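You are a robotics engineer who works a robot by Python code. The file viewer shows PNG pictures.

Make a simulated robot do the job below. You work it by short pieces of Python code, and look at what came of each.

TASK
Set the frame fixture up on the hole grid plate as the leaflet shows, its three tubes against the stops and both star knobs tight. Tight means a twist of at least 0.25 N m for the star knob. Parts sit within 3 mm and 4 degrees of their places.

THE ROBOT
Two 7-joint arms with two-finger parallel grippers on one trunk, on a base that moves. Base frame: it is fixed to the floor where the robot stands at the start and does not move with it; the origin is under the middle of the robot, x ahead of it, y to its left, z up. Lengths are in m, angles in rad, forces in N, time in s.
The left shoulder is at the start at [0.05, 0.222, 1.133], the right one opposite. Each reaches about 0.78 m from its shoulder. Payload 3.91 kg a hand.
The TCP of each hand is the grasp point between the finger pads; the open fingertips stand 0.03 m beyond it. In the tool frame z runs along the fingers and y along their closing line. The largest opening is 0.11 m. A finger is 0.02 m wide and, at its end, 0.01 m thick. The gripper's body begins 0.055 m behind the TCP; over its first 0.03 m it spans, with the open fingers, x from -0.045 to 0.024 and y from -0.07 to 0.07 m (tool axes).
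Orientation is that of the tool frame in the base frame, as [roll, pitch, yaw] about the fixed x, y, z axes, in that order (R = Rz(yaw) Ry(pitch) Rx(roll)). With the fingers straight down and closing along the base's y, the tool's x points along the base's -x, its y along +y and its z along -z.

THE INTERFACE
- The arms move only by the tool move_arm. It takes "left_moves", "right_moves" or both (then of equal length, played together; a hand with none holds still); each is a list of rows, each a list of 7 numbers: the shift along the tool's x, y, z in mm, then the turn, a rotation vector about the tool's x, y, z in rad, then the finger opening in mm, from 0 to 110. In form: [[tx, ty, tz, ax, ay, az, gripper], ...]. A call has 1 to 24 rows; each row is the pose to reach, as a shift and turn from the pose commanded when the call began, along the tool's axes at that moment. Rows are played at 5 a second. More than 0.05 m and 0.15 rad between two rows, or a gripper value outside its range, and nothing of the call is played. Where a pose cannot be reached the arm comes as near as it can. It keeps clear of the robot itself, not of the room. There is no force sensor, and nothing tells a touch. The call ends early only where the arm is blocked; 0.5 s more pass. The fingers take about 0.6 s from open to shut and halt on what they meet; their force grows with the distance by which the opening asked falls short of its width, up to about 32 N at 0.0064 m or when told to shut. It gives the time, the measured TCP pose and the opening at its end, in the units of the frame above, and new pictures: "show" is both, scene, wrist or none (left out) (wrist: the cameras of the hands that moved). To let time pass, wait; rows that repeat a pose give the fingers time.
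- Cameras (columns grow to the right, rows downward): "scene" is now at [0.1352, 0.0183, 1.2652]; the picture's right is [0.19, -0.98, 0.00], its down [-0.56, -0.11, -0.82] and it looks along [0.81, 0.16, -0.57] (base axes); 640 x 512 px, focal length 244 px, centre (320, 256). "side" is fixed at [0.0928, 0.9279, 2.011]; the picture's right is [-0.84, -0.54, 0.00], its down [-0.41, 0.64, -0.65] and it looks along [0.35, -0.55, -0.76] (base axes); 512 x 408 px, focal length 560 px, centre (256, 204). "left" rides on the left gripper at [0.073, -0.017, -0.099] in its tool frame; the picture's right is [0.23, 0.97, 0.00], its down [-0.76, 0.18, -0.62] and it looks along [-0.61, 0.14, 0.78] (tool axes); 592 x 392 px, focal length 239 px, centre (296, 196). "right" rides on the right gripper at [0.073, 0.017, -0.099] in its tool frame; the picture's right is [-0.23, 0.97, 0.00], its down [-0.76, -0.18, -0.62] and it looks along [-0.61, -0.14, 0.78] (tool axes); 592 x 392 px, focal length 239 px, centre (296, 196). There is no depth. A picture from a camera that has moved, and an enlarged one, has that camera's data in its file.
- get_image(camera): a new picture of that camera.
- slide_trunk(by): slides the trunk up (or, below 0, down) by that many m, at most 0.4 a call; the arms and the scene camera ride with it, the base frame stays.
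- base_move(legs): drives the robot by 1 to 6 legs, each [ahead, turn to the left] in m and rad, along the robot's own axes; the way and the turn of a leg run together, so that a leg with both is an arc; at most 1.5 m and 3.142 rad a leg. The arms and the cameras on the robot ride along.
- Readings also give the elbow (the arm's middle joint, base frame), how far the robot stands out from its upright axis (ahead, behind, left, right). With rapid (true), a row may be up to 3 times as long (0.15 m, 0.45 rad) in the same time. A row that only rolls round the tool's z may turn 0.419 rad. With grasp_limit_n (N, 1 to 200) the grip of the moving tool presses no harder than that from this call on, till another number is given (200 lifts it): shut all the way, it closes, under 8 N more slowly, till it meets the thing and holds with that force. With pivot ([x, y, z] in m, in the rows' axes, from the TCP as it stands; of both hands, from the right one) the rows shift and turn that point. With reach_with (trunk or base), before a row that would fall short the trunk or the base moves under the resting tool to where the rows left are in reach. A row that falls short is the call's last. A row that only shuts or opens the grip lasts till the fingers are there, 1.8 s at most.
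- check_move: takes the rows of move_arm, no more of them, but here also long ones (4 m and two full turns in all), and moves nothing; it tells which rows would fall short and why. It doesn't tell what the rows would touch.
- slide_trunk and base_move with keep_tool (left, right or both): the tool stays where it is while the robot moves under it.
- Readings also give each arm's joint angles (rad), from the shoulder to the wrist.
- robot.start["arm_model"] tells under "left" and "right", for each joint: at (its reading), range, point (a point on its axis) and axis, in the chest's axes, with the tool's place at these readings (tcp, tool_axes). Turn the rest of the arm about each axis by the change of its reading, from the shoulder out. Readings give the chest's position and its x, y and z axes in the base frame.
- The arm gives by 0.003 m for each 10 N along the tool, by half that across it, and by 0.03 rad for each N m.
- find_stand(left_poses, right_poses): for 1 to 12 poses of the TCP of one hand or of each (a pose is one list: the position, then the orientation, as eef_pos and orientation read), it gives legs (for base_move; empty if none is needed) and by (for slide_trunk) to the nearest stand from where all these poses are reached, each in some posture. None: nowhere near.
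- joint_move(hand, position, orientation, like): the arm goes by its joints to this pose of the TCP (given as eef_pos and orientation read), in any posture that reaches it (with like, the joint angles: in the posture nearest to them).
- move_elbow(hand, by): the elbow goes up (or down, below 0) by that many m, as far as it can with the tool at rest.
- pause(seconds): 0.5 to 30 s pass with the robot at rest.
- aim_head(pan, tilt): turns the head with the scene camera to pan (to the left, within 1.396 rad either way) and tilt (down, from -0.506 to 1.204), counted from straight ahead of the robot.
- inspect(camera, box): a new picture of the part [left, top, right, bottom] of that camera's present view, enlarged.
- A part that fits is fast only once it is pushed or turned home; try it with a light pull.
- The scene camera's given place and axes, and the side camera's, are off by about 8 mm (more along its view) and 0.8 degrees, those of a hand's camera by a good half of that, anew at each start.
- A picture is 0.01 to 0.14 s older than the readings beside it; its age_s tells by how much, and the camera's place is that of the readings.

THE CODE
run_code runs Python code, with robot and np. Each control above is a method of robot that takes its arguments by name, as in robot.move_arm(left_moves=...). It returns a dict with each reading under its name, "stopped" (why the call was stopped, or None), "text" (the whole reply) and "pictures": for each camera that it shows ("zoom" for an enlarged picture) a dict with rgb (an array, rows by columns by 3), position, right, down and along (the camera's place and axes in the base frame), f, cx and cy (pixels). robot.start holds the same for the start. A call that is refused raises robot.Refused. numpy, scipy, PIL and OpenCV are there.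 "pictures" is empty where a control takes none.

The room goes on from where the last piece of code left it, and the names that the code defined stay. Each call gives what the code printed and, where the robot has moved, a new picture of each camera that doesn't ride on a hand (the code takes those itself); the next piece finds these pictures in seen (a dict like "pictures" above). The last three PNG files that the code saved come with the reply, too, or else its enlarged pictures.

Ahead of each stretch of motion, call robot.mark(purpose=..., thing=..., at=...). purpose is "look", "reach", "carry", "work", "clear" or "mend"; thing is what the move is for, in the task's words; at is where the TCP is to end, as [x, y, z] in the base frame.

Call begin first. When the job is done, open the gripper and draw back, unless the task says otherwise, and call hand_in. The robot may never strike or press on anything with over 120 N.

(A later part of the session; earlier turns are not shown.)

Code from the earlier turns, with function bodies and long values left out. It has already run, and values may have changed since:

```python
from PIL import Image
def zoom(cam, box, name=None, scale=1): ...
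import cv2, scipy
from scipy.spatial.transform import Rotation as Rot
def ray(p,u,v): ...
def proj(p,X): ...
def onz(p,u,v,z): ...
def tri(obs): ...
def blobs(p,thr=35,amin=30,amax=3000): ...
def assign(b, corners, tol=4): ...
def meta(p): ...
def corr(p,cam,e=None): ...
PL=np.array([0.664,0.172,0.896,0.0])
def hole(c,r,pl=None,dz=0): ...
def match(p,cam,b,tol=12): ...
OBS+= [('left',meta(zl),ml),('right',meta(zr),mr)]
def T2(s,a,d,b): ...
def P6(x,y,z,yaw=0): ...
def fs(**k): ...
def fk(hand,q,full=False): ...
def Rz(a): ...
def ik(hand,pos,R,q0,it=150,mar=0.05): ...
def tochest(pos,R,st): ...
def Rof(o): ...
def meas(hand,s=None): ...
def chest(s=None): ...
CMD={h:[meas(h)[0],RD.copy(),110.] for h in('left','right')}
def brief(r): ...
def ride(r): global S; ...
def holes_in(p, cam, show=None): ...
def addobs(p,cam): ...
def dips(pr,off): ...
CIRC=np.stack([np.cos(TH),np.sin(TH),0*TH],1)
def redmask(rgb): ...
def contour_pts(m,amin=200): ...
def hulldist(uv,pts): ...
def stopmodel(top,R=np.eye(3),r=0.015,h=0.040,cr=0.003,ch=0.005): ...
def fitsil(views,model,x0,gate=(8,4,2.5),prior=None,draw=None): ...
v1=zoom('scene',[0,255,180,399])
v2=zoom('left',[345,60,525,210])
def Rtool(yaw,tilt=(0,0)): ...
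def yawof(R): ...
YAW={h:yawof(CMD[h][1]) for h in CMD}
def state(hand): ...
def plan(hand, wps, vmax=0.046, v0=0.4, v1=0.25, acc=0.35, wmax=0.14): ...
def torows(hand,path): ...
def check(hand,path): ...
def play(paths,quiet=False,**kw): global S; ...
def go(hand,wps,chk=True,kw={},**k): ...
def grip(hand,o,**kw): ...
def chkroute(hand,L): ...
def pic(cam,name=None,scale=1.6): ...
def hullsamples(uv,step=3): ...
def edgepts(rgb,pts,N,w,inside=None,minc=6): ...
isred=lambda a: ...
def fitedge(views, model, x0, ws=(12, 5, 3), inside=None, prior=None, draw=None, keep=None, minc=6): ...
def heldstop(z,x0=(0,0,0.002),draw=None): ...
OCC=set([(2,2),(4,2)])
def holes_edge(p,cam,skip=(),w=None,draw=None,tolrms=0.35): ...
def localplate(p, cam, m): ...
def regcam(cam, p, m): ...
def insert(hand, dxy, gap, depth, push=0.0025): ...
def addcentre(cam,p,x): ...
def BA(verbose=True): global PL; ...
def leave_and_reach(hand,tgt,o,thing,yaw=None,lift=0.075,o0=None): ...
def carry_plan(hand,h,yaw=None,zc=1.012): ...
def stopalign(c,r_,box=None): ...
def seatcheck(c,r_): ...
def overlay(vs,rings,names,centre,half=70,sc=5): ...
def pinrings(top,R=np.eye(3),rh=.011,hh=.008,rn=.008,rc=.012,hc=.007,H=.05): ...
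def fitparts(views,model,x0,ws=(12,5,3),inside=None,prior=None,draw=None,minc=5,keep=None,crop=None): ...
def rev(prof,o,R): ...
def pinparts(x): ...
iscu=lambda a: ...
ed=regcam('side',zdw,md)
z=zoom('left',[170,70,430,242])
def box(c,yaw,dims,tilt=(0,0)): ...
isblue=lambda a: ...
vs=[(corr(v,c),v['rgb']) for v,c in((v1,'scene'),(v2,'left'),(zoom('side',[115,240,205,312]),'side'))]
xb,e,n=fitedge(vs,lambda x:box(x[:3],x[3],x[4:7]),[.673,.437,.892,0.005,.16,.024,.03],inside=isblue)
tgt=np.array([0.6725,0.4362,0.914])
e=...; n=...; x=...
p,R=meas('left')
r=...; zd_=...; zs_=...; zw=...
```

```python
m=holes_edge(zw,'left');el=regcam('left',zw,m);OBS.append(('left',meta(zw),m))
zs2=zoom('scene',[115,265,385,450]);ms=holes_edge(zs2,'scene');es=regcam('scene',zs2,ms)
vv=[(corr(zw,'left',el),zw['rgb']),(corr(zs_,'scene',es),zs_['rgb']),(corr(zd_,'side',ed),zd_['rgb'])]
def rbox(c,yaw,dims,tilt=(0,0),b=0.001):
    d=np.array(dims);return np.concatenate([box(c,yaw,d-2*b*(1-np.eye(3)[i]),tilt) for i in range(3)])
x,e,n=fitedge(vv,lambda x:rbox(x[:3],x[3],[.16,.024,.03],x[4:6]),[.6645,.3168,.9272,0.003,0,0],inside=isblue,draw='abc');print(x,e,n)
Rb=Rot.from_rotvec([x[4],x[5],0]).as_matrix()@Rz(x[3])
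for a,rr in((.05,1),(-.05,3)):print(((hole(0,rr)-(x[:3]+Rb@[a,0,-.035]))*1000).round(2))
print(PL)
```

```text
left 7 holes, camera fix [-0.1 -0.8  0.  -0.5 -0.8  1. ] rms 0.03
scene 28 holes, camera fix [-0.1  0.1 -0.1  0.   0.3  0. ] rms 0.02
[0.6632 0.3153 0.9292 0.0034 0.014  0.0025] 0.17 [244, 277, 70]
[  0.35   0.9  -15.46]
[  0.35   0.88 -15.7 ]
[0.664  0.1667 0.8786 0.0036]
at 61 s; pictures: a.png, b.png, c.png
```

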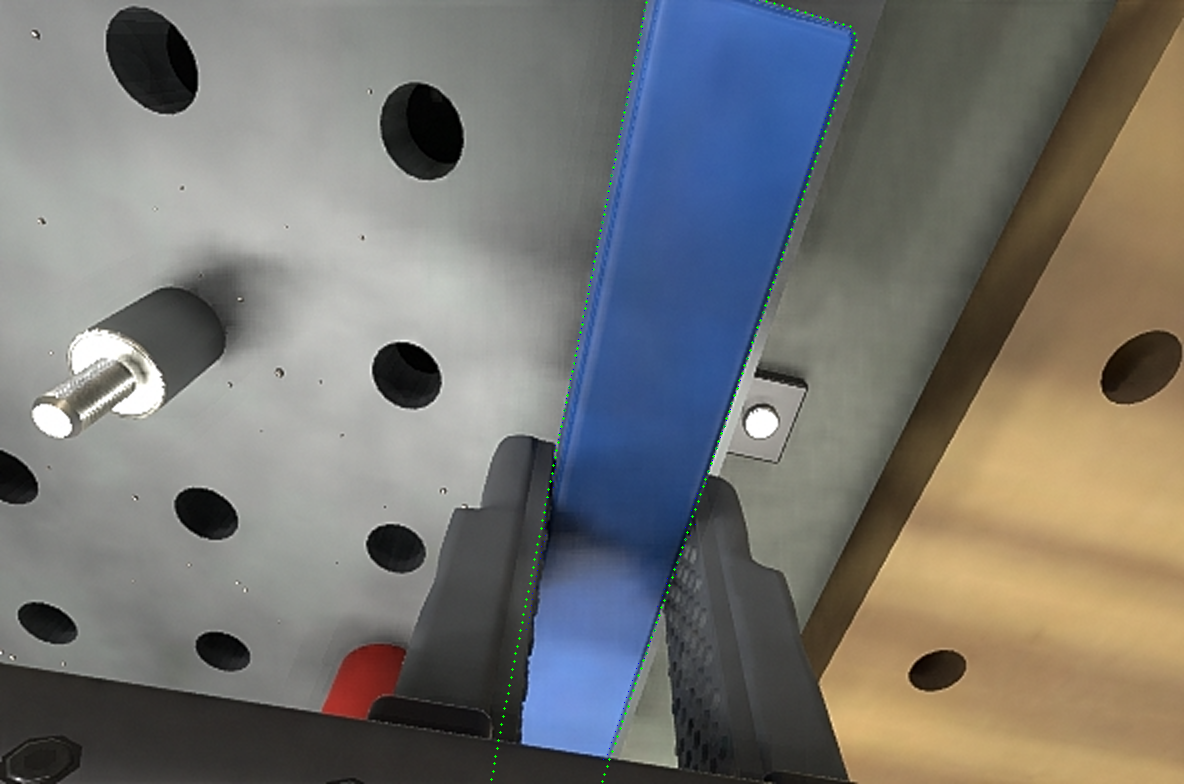

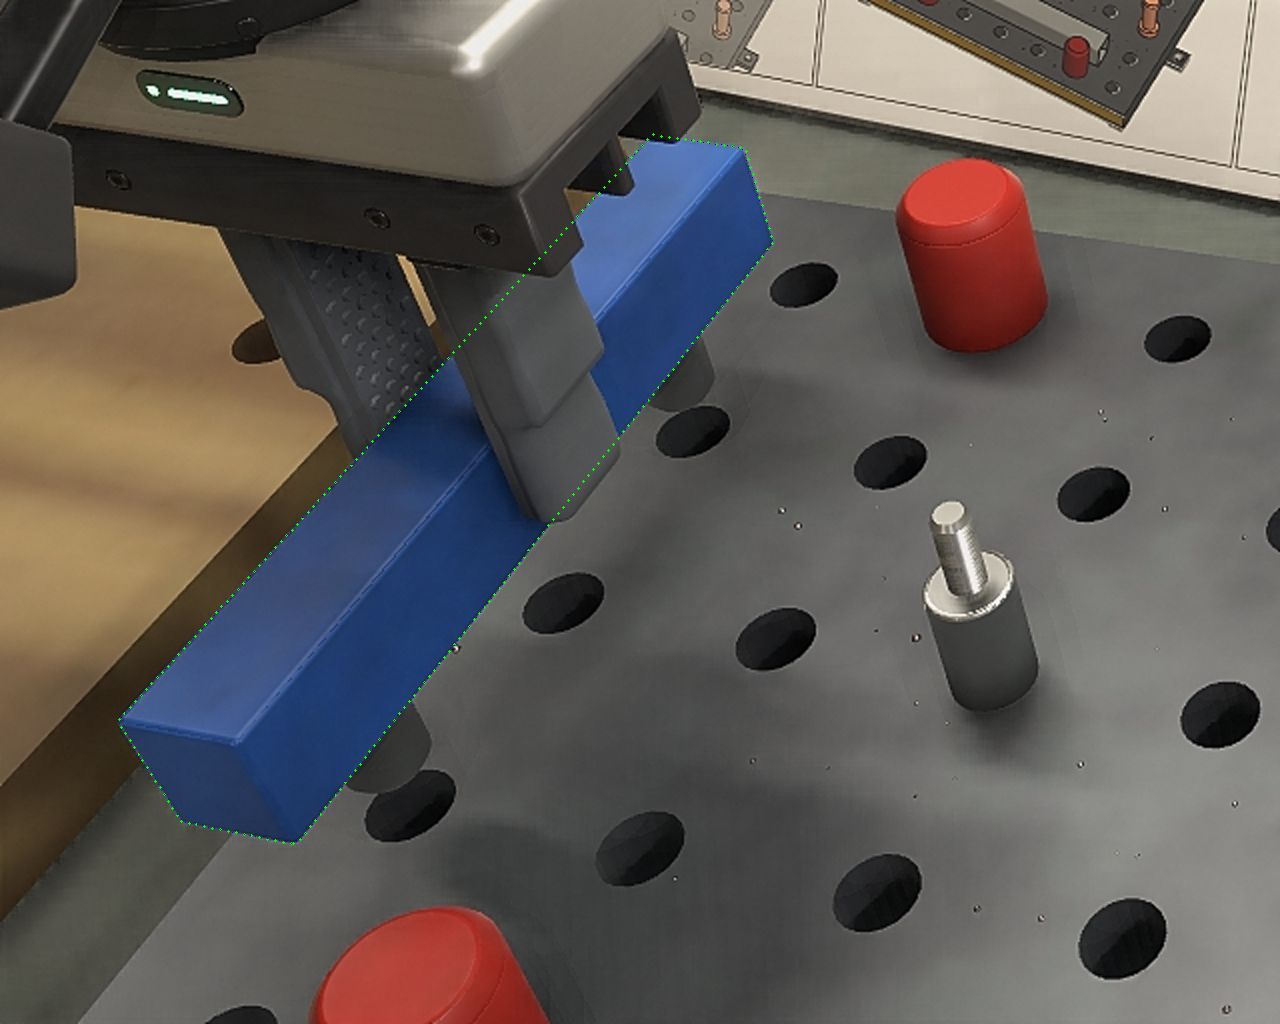

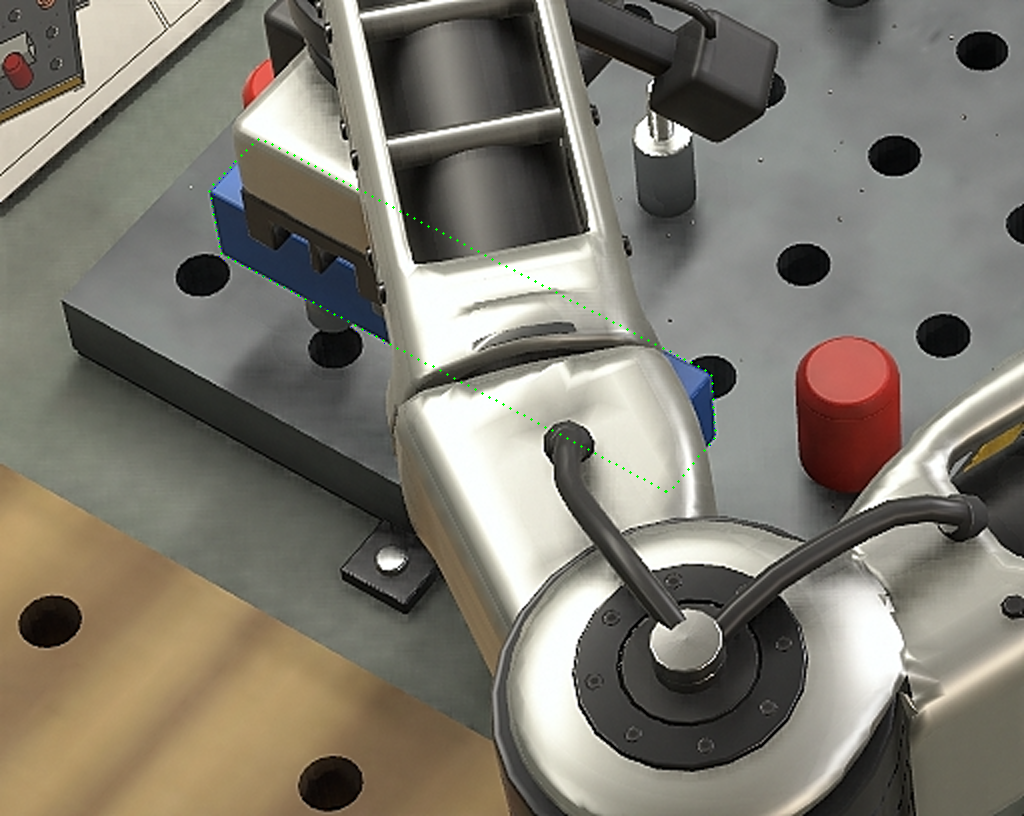

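```python
ok=insert('left',(0.0004,0.001),0.0155,0.0202,push=0.003)
zs_=zoom('scene',[130,275,270,387]);zw=zoom('left',[100,0,480,250])
x,e,n=fitedge([(corr(zs_,'scene'),zs_['rgb']),(corr(zw,'left'),zw['rgb'])],lambda x:rbox(x[:3],x[3],[.16,.024,.03],x[4:6]),[*hole(0,2,dz=.015),0.003,0,0],inside=isblue,draw='a');print(x,e,n,((x[:3]-hole(0,2))*1000).round(1))
```

```text
entered, lag mm [-0.2 -0.7  0.9]
t 63.1 stopped None
left [0.6618 0.3174 0.9173] yaw -0.03 open 0.0236 meas-cmd [-1.   0.   3.4] [ 0.6  3.  -4.2] q [1.29, 1.25, -1.384, 2.005, -1.684, 1.538, -2.393]
right [ 0.4846 -0.4832  1.0188] yaw -62.83 open 0.0501 meas-cmd [ 0.6 -0.2 -1.2] [ 0.6  0.7 -1.6] q [1.655, 2.072, -1.393, 2.169, -1.461, 1.799, -1.937]
chest [0.2806, 0.0004, 1.1471] [0.2763, -0.0034, -0.003]
seated, lag mm [-0.5  0.1  4.6]
[0.6634 0.3164 0.894  0.004  0.0329 0.0022] 0.23 [249, 236] [-0.1 -0.3 15.4]
at 63 s; pictures: scene, side, a.png
```

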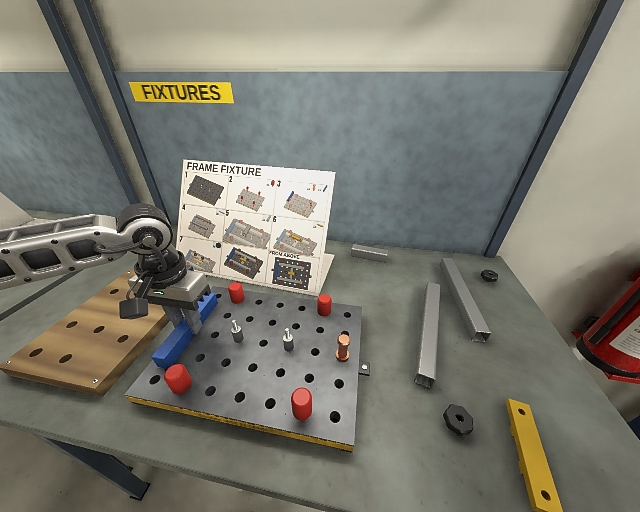

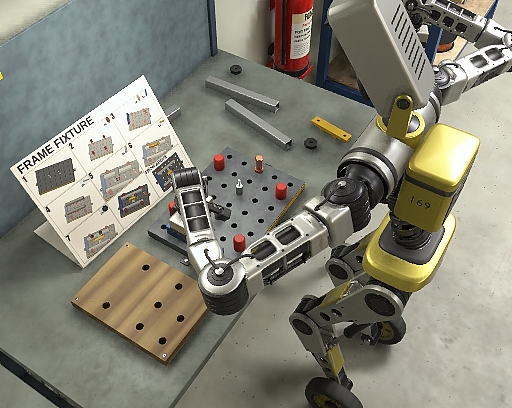

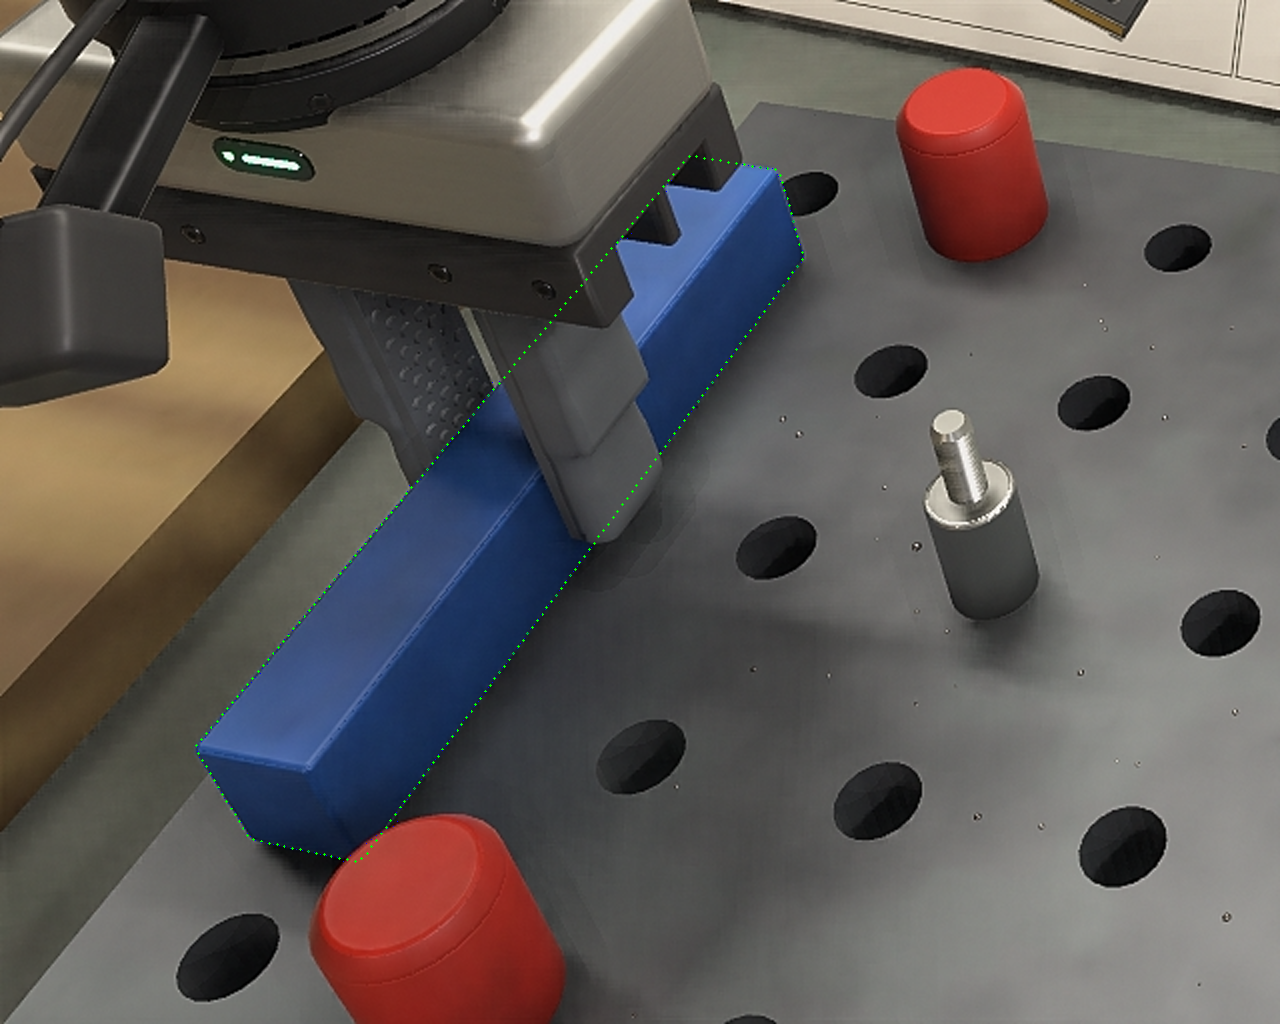

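```python
OCC|={(0,1),(0,2),(0,3)}
robot.mark(purpose='clear',thing='blue bar',at=[0.50,0.55,1.02])
grip('left',46,quiet=True);p0=CMD['left'][0].copy()
r=go('left',[dict(p=p0+[0,0,.08],r=.04),dict(p=[0.50,0.55,1.02],yaw=0.7)])
BA()
tS=zoom('scene',[340,230,510,400],'a.png',1.6);tD=zoom('side',[160,50,350,160],'b.png',2)
tS2=zoom('scene',[430,370,600,512],'c.png',1.6)
```

```text
10 rows: every row is in reach
t 66.2 stopped None
left [0.499  0.5504 1.0192] yaw 40.03 open 0.0459 meas-cmd [-1.   0.4 -0.8] [-2.6 -0.9 -1.4] q [1.454, 2.021, -1.295, 1.895, -1.464, 1.716, -2.553]
right [ 0.4844 -0.4834  1.0186] yaw -62.83 open 0.0501 meas-cmd [ 0.4 -0.4 -1.4] [ 0.6  0.7 -1.6] q [1.653, 2.072, -1.393, 2.169, -1.461, 1.799, -1.937]
chest [0.2806, 0.0003, 1.1471] [0.2763, -0.0034, -0.003]
PL [0.6641 0.1667 0.8786 0.0033] sd [0.0006 0.0004 0.0025 0.0009]
scene [  4.3  10.6 -11.4  -0.6   7.8  -3.8] [0.6 2.1 1.5 0.8 1.  0.8]
side [ 0.9  2.2 -5.2 -6.3  2.6  3.7] [1.9 2.2 2.1 1.5 1.5 1.4]
left [ 1.7  2.4 -0.4  8.2 -2.3 -0.8] [0.3 1.6 2.  0.9 0.8 0.9]
right [-1.1  3.1  4.1 -2.6 -4.1 -2. ] [0.7 1.7 2.1 1.6 1.3 1.1]
per-picture slack [0.5187 0.6427 1.0942 1.9585 0.7246 1.1904]
at 66 s; pictures: scene, side, a.png, b.png, c.png
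```

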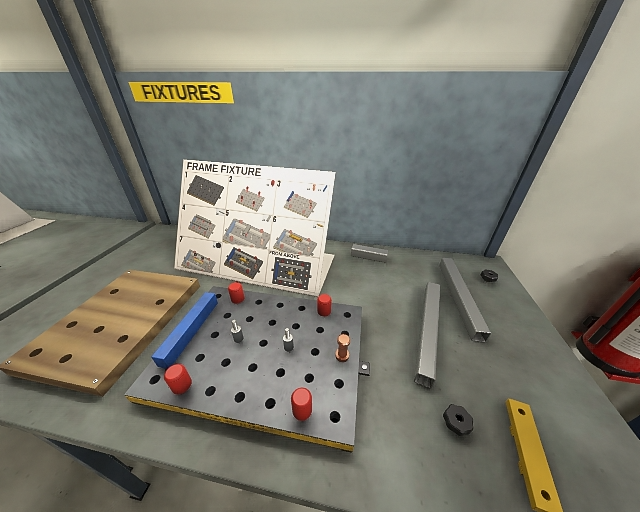

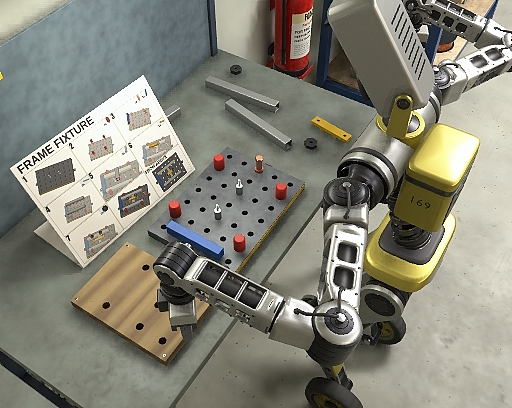

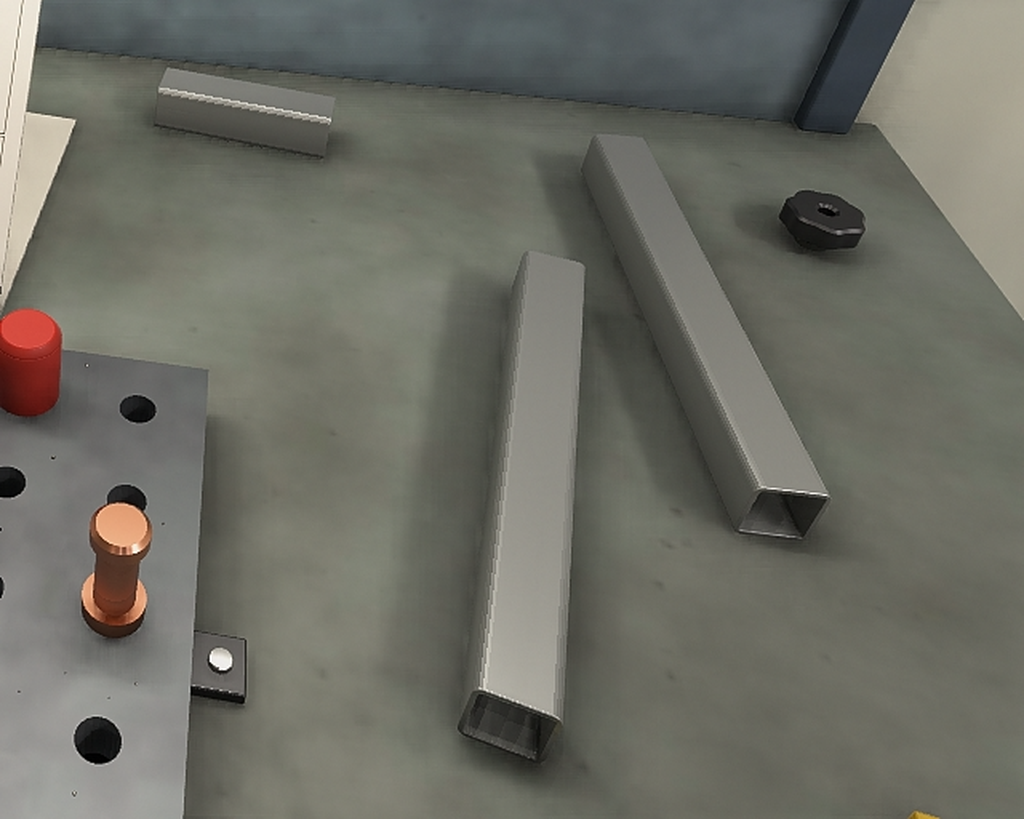

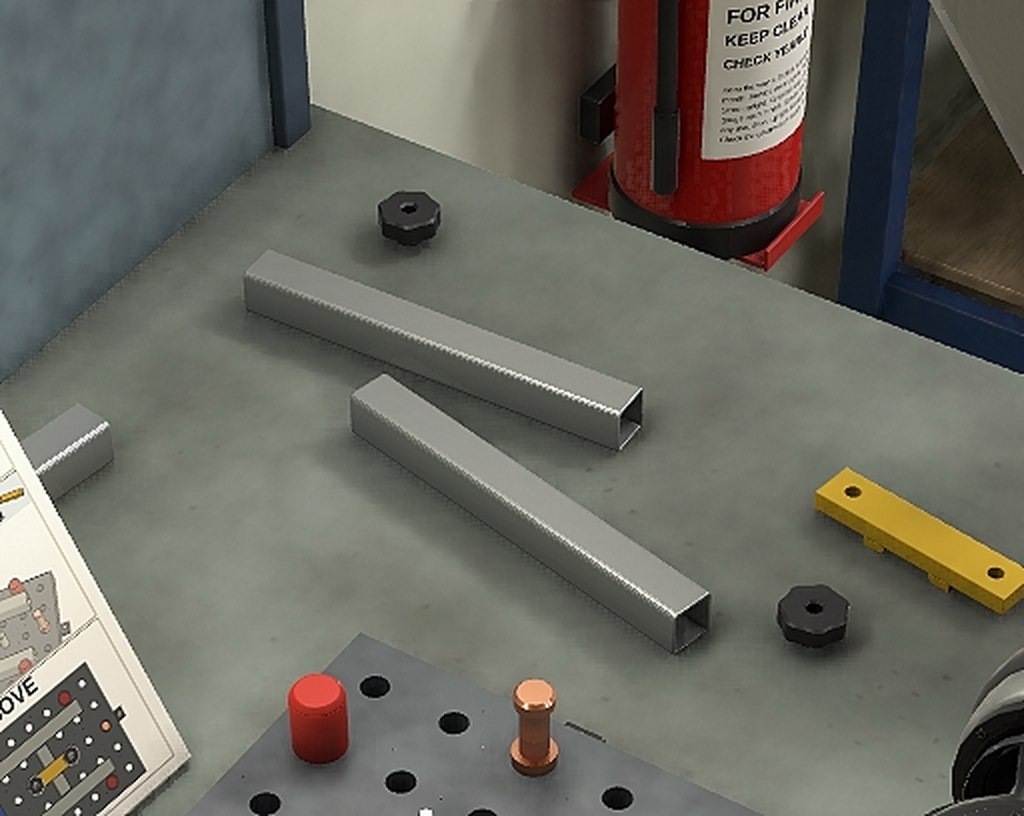

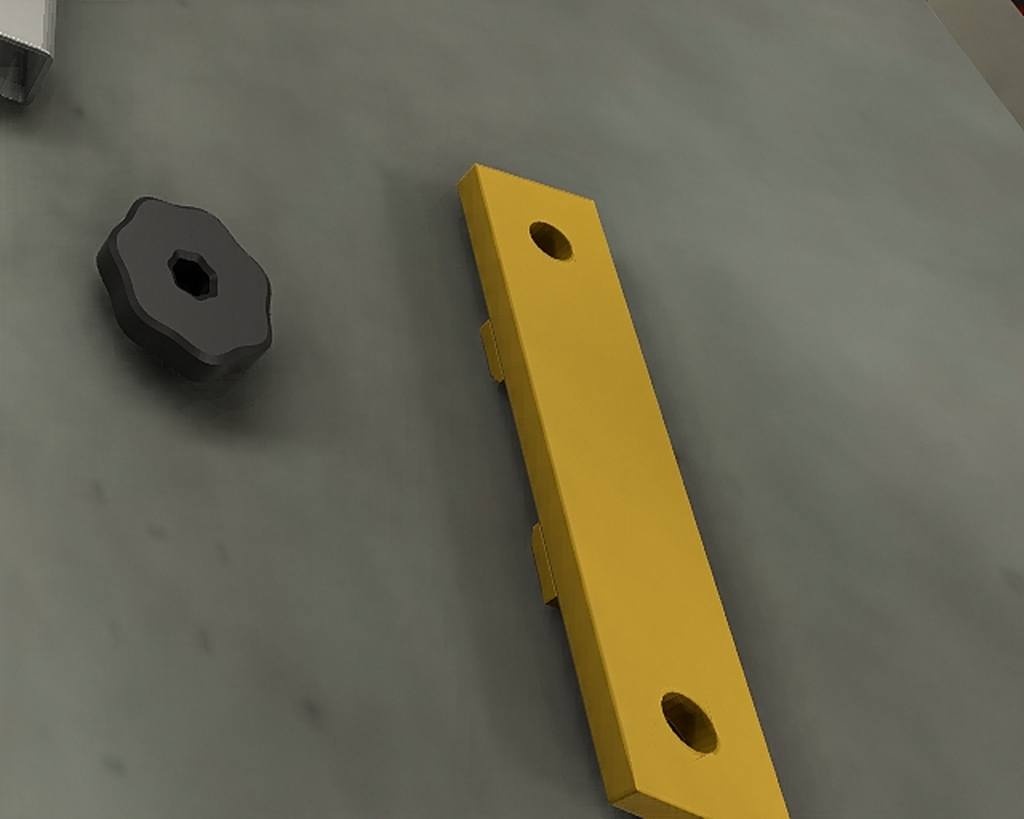

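```python
def tube(c,yaw,L,w=0.028,tilt=(0,0),rc=0.002):
    a=np.linspace(0,np.pi/2,4);sec=[]
    for sy in(-1,1):
        for sz in(-1,1):
            for t in a:sec.append([sy*(w/2-rc+rc*np.cos(t)),sz*(w/2-rc+rc*np.sin(t))])
    sec=np.array(sec);P=np.concatenate([np.c_[np.full(len(sec),s*L/2),sec] for s in(-1,1)])
    return P@(Rot.from_rotvec([*tilt,0]).as_matrix()@Rz(yaw)).T+c
tSa=zoom('scene',[400,250,520,400]);tSb=zoom('scene',[335,228,405,284]);tDb=zoom('side',[150,90,210,138])
vs=[(corr(tSa,'scene'),tSa['rgb']),(corr(tD,'side'),tD['rgb'])]
TB={}
for k,x0 in(('t1',[.7805,-.155,.867,-.225,.26,.028]),('t2',[.8995,-.2475,.867,.037,.26,.028])):
    x,e,n=fitedge(vs,lambda x:tube(x[:3],x[3],x[4],x[5]),x0,ws=(5,3,2),minc=3,draw='ab' if k=='t2' else None);TB[k]=x;print(k,x,e,n)
vs=[(corr(tSb,'scene'),tSb['rgb']),(corr(tDb,'side'),tDb['rgb'])]
x,e,n=fitedge(vs,lambda x:tube(x[:3],x[3],x[4],.028),[1.032,-.024,.867,-1.68,.108],ws=(12,6,3),minc=2,draw='c');TB['sh']=x;print('sh',x,e,n)
```

```text
t1 [ 0.7818 -0.1566  0.8649 -0.2279  0.2607  0.0284] 0.28 [268, 157]
t2 [ 0.8988 -0.2477  0.8678  0.0393  0.2596  0.0283] 0.23 [237, 157]
sh [ 1.033  -0.0251  0.8672 -1.7117  0.1061] 0.32 [293, 126]
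at 66 s; pictures: a.png, b.png, c.png
```

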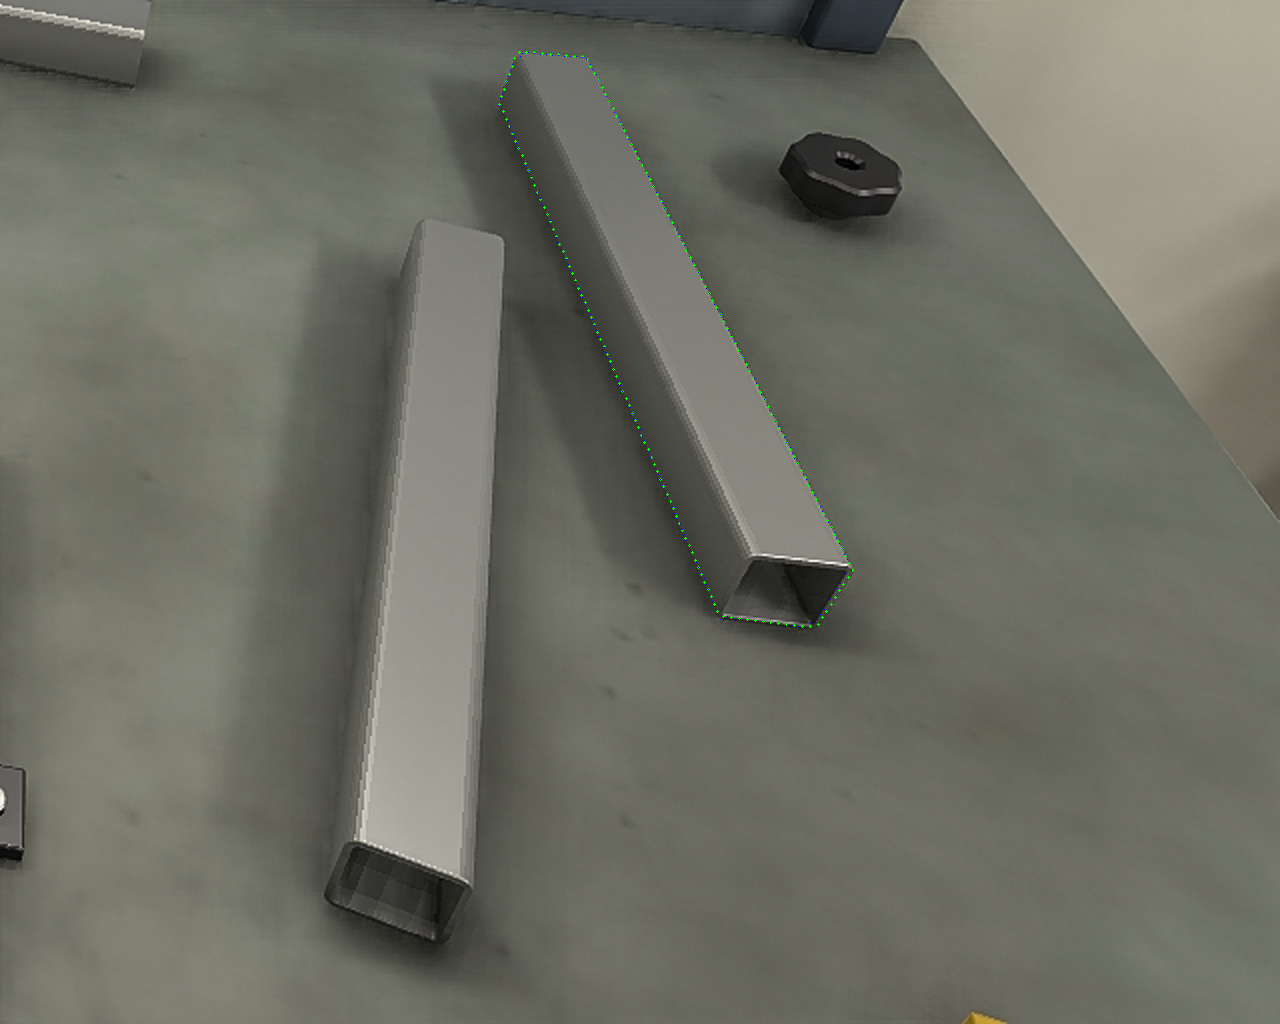

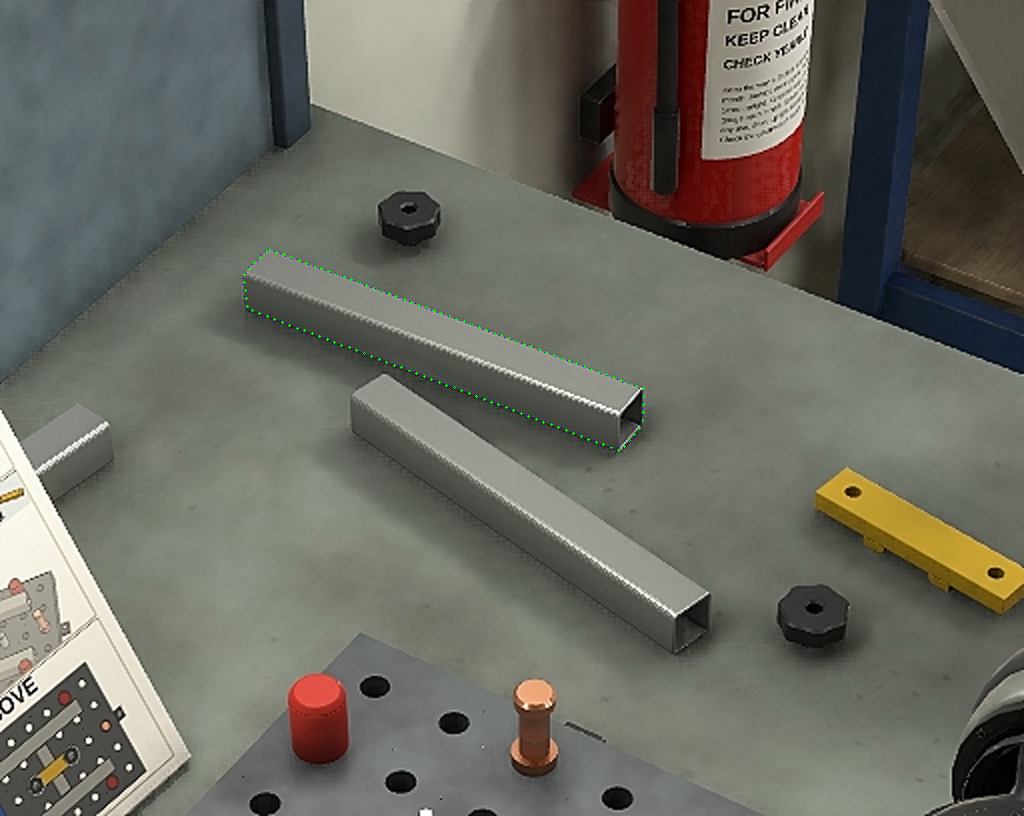

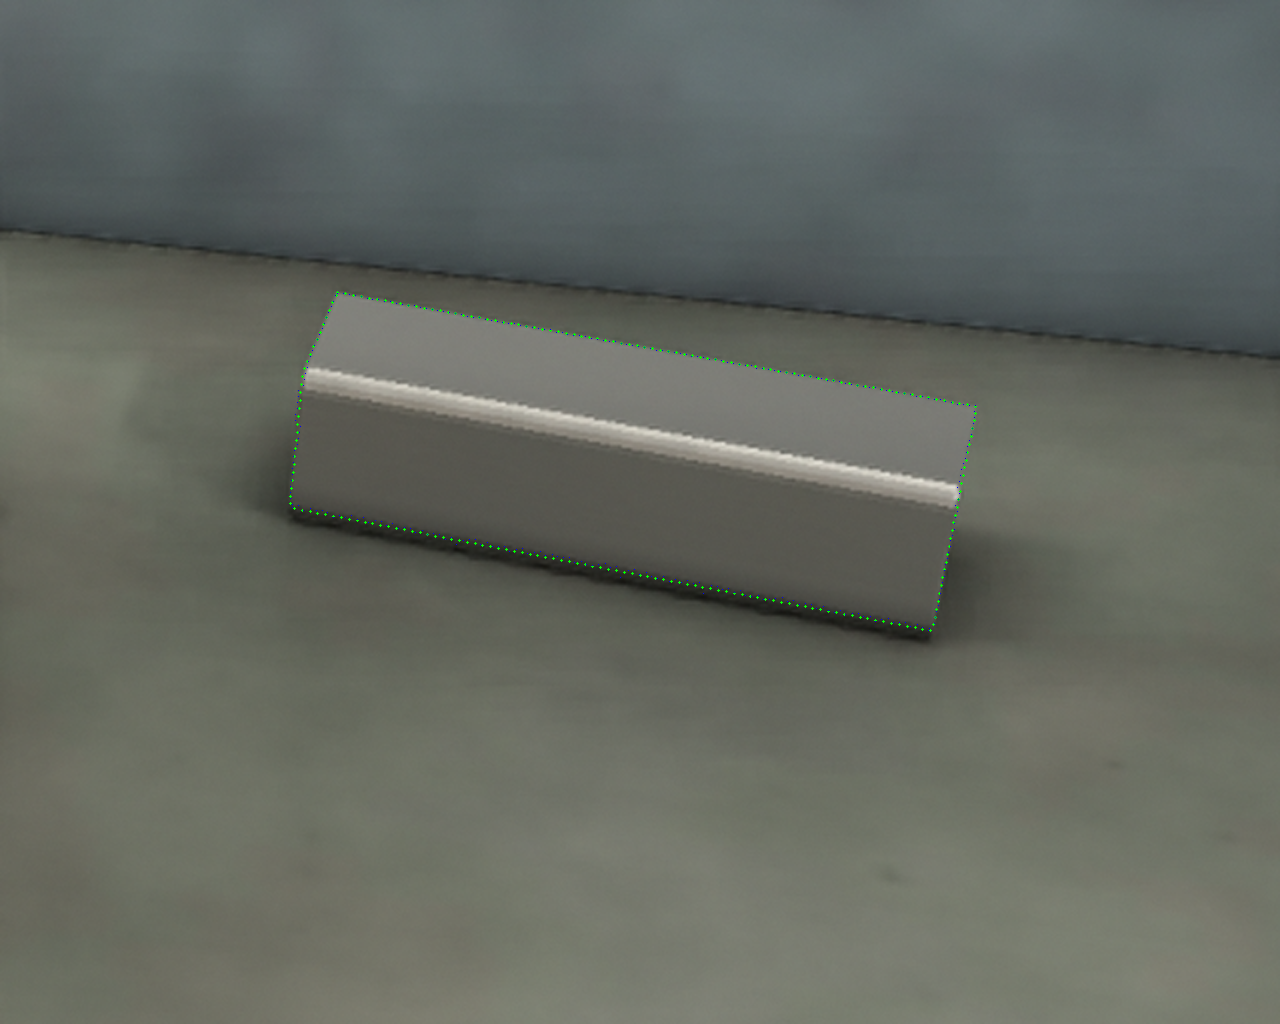

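```python
z=zoom('side',[310,190,490,334],'a.png',2);q=corr(z,'side')
im=cv2.resize(z['rgb'],None,fx=2,fy=2,interpolation=cv2.INTER_CUBIC)
for zz,col in((0.85,(255,0,0)),(0.80,(0,255,0))):
    for u in proj(q,CIRC*0.194+[0.2806,0,zz]):cv2.circle(im,(int(u[0]*2),int(u[1]*2)),2,col,-1)
Image.fromarray(im).save('a.png')
for p in [(0.93,-.2,1.0),(0.95,-.15,1.0),(0.97,-.1,1.0),(1.0,-.1,1.0),(0.93,-.1,1.05),(0.96,-.05,1.05),(0.9,0,1.05),(0.85,0.1,1.05),(0.8,0.2,1.05)]:
    r=robot.find_stand(right_poses=[P6(*p,-1.0)]);print(p,r['legs'],r['by'])
```

```text
(0.93, -0.2, 1.0) [[0.0, 0.524]] 0.0
(0.95, -0.15, 1.0) [[0.0, -1.571], [0.075, 0.0], [0.0, 3.142]] 0.0
(0.97, -0.1, 1.0) [[0.0, -1.571], [0.075, 0.0], [0.0, 3.142]] 0.0
(1.0, -0.1, 1.0) [[0.0, -1.571], [0.075, 0.0], [0.0, 3.142]] 0.0
(0.93, -0.1, 1.05) [[0.0, 0.524]] 0.0
(0.96, -0.05, 1.05) [[0.0, -1.571], [0.075, 0.0], [0.0, 3.142]] 0.0
(0.9, 0, 1.05) [[0.0, -1.571], [-0.15, 0.0], [0.0, 2.094]] 0.0
(0.85, 0.1, 1.05) [[0.0, 1.25], [0.2372, 0.0], [0.0, -1.25]] 0.0
(0.8, 0.2, 1.05) [[0.0, 1.25], [0.2372, 0.0], [0.0, -1.25]] 0.0
at 66 s; pictures: scene, side, a.png
```

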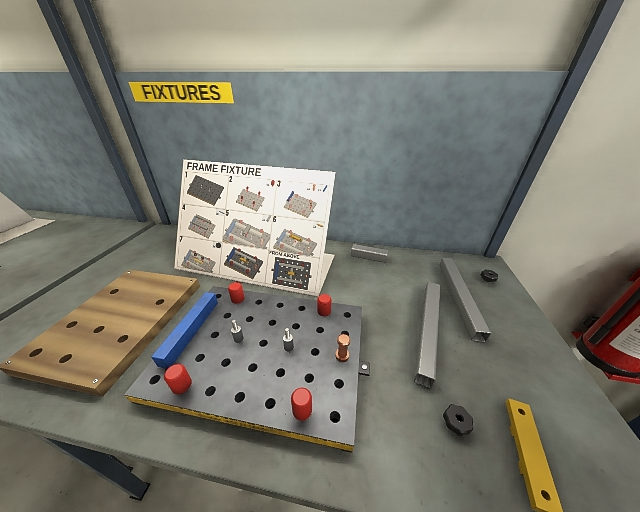

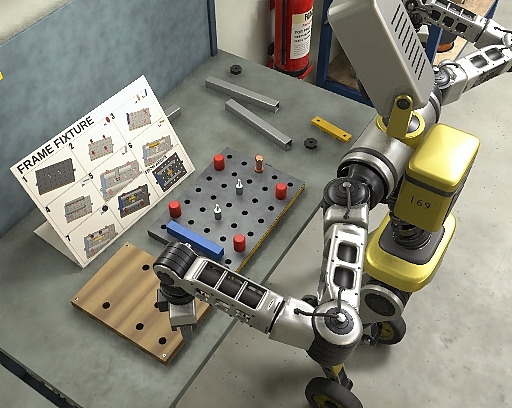

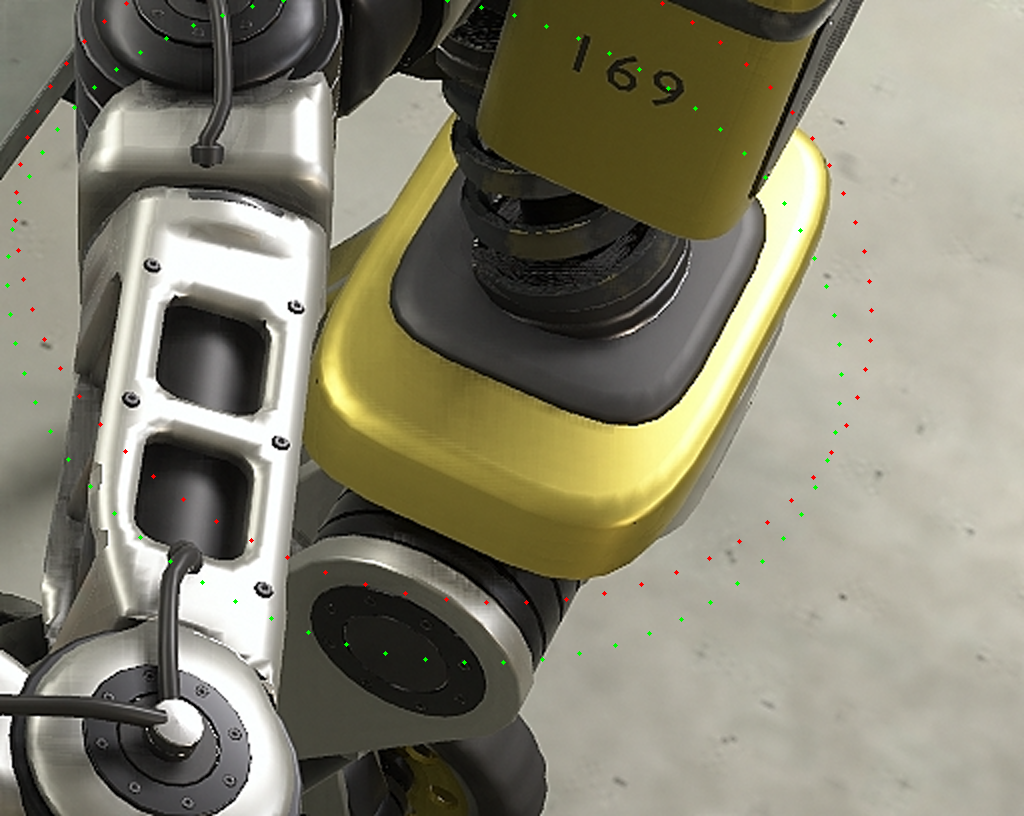

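```python
robot.mark(purpose='reach',thing='long tube',at=[0.7805,-0.1553,0.888])
r=robot.base_move(legs=[[0,0.87]]);ride(r);brief(r)
for h in CMD: YAW[h]+=0.87;YAW[h]=state(h)[3]
r=robot.aim_head(pan=-0.85,tilt=0.72);S=r;print(r['text'])
print(state('right'),state('left'))
pic('right','a.png');
```

```text
t 68.9 stopped None
left [0.0054 0.5239 1.0199] yaw 89.36 open 0.0459 meas-cmd [ 0.1 -0.3 -0.1] [ 1.9 -4.6 -3.9] q [1.452, 2.023, -1.293, 1.895, -1.464, 1.714, -2.555]
right [ 0.7791 -0.1582  1.0177] yaw -13.44 open 0.0501 meas-cmd [-1.   1.  -2.3] [-0.7 -1.  -3.1] q [1.651, 2.072, -1.391, 2.168, -1.461, 1.799, -1.937]
chest [0.2806, 0.0002, 1.1471] [0.2796, -0.0012, 0.863]
time: 70.6
left_eef_pos: [0.0052, 0.5238, 1.0198]
left_orientation: [-3.139, 0.0, -1.58]
left_opening: 0.0459
left_joint angles: [1.452, 2.023, -1.293, 1.895, -1.464, 1.714, -2.555]
left_elbow: [-0.1372, 0.2766, 1.1676]
right_eef_pos: [0.7792, -0.1578, 1.0176]
right_orientation: [-3.141, 0.001, 2.907]
right_opening: 0.0501
right_joint angles: [1.651, 2.072, -1.391, 2.168, -1.461, 1.799, -1.937]
right_elbow: [0.6065, -0.3762, 1.1432]
trunk travel left (down, up): [-0.39, 0.093]
robot x, y, heading: [0.2796, -0.0012, 0.863]
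stands out: [0.293, 0.293, 0.608, 0.55]
chest position: [0.2806, 0.0003, 1.1471]
chest axes: [[0.6495, 0.7603, 0.0], [-0.7603, 0.6495, 0.0], [0.0, 0.0, 1.0]]
head pan, tilt: [-0.848, 0.719]
[ 0.7801 -0.1592  1.02   -0.2315 -0.0001  0.0002 50.    ] [ 0.0053  0.5242  1.02    1.5635  0.0001 -0.     46.    ]
at 71 s; pictures: scene, side, a.png
```

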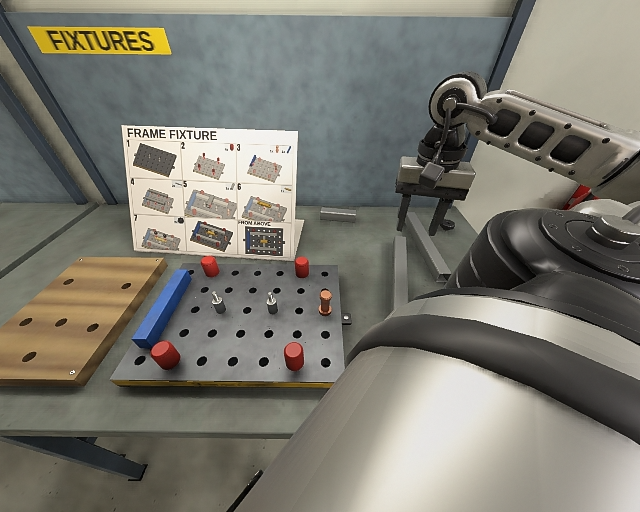

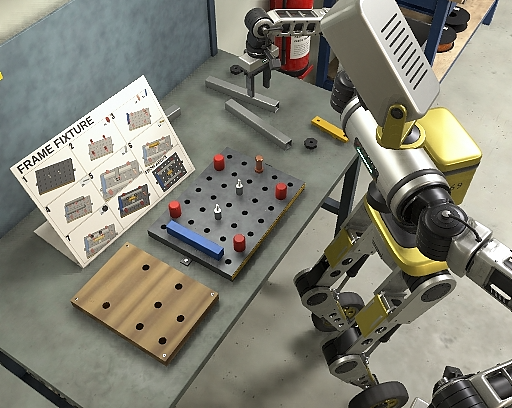

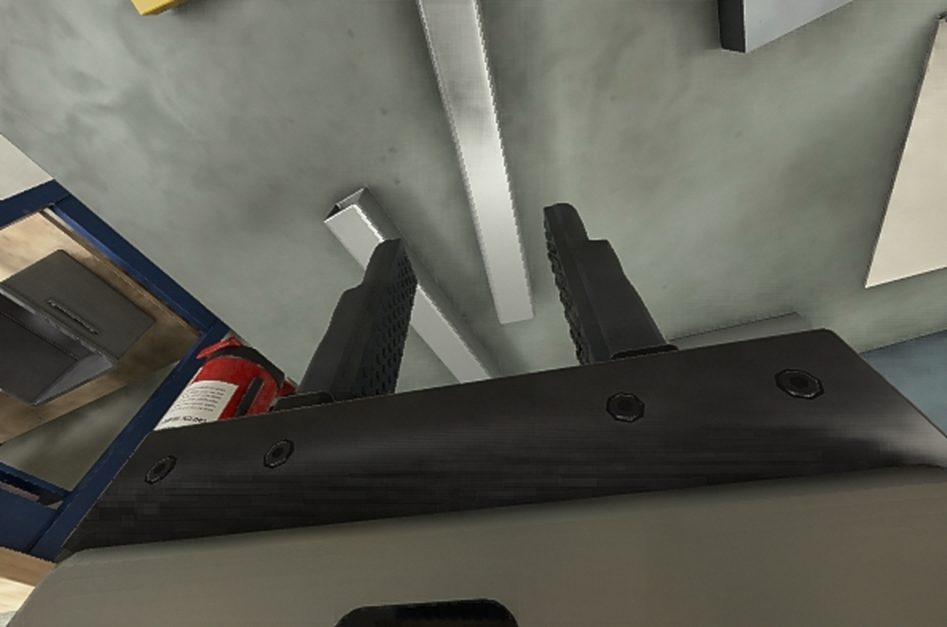

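```python
zs2=zoom('scene',[105,240,355,400]);ms=holes_edge(zs2,'scene');regcam('scene',zs2,ms);OBS.append(('scene',meta(zs2),ms));BA()
def fingerlines(hand):
    p,R=meas(hand);o=S[hand+'_opening']/2;L=[]
    for s in(-1,1):
        for xx in(-.01,.01):
            L.append(np.array([[xx,s*o,zz] for zz in np.linspace(0,.03,16)]))
        L.append(np.array([[xx,s*o,.03] for xx in np.linspace(-.01,.01,11)]))
    return [l@R.T+p for l in L]
p,R=meas('right')
def zoomat(cam,X,hw):
    p0=pic(cam);uv=proj(corr(p0,cam),X);Hh,Ww=p0['rgb'].shape[:2];hh=hw*Hh/Ww
    cx=min(max(uv[0],hw),Ww-hw);cy=min(max(uv[1],hh),Hh-hh)
    return zoom(cam,[round(cx-hw),round(cy-hh),round(cx+hw),round(cy+hh)])
za=zoomat('scene',p-[0,0,.02],50);zb=zoomat('side',p-[0,0,.02],40);zc=zoomat('right',p-[0,0,.02],110)
overlay([(corr(za,'scene'),za['rgb'])],fingerlines('right'),'a',p-[0,0,.02],half=170,sc=3)
overlay([(corr(zb,'side'),zb['rgb'])],fingerlines('right'),'b',p-[0,0,.02],half=130,sc=3)
overlay([(corr(zc,'right'),zc['rgb'])],fingerlines('right'),'c',p-[0,0,.02],half=190,sc=3)
```

```text
scene 24 holes, camera fix [ 0.4  0.4 -0.1 -0.2  0.4  0. ] rms 0.03
PL [0.6642 0.1667 0.8779 0.0034] sd [0.0006 0.0004 0.0022 0.0009]
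scene [  4.4  11.2 -11.   -0.6   7.8  -3.9] [0.5 1.8 1.4 0.7 1.  0.8]
side [ 0.9  2.6 -4.7 -6.3  2.5  3.6] [1.9 2.1 1.9 1.5 1.5 1.4]
left [ 1.7  2.   0.2  8.2 -2.2 -0.9] [0.3 1.4 1.8 0.9 0.8 0.9]
right [-1.   2.8  4.7 -2.5 -4.  -2.1] [0.7 1.6 1.8 1.6 1.3 1.1]
per-picture slack [0.5205 0.642  1.1056 1.9591 0.7154 1.1983]
at 71 s; pictures: a.png, b.png, c.png
```

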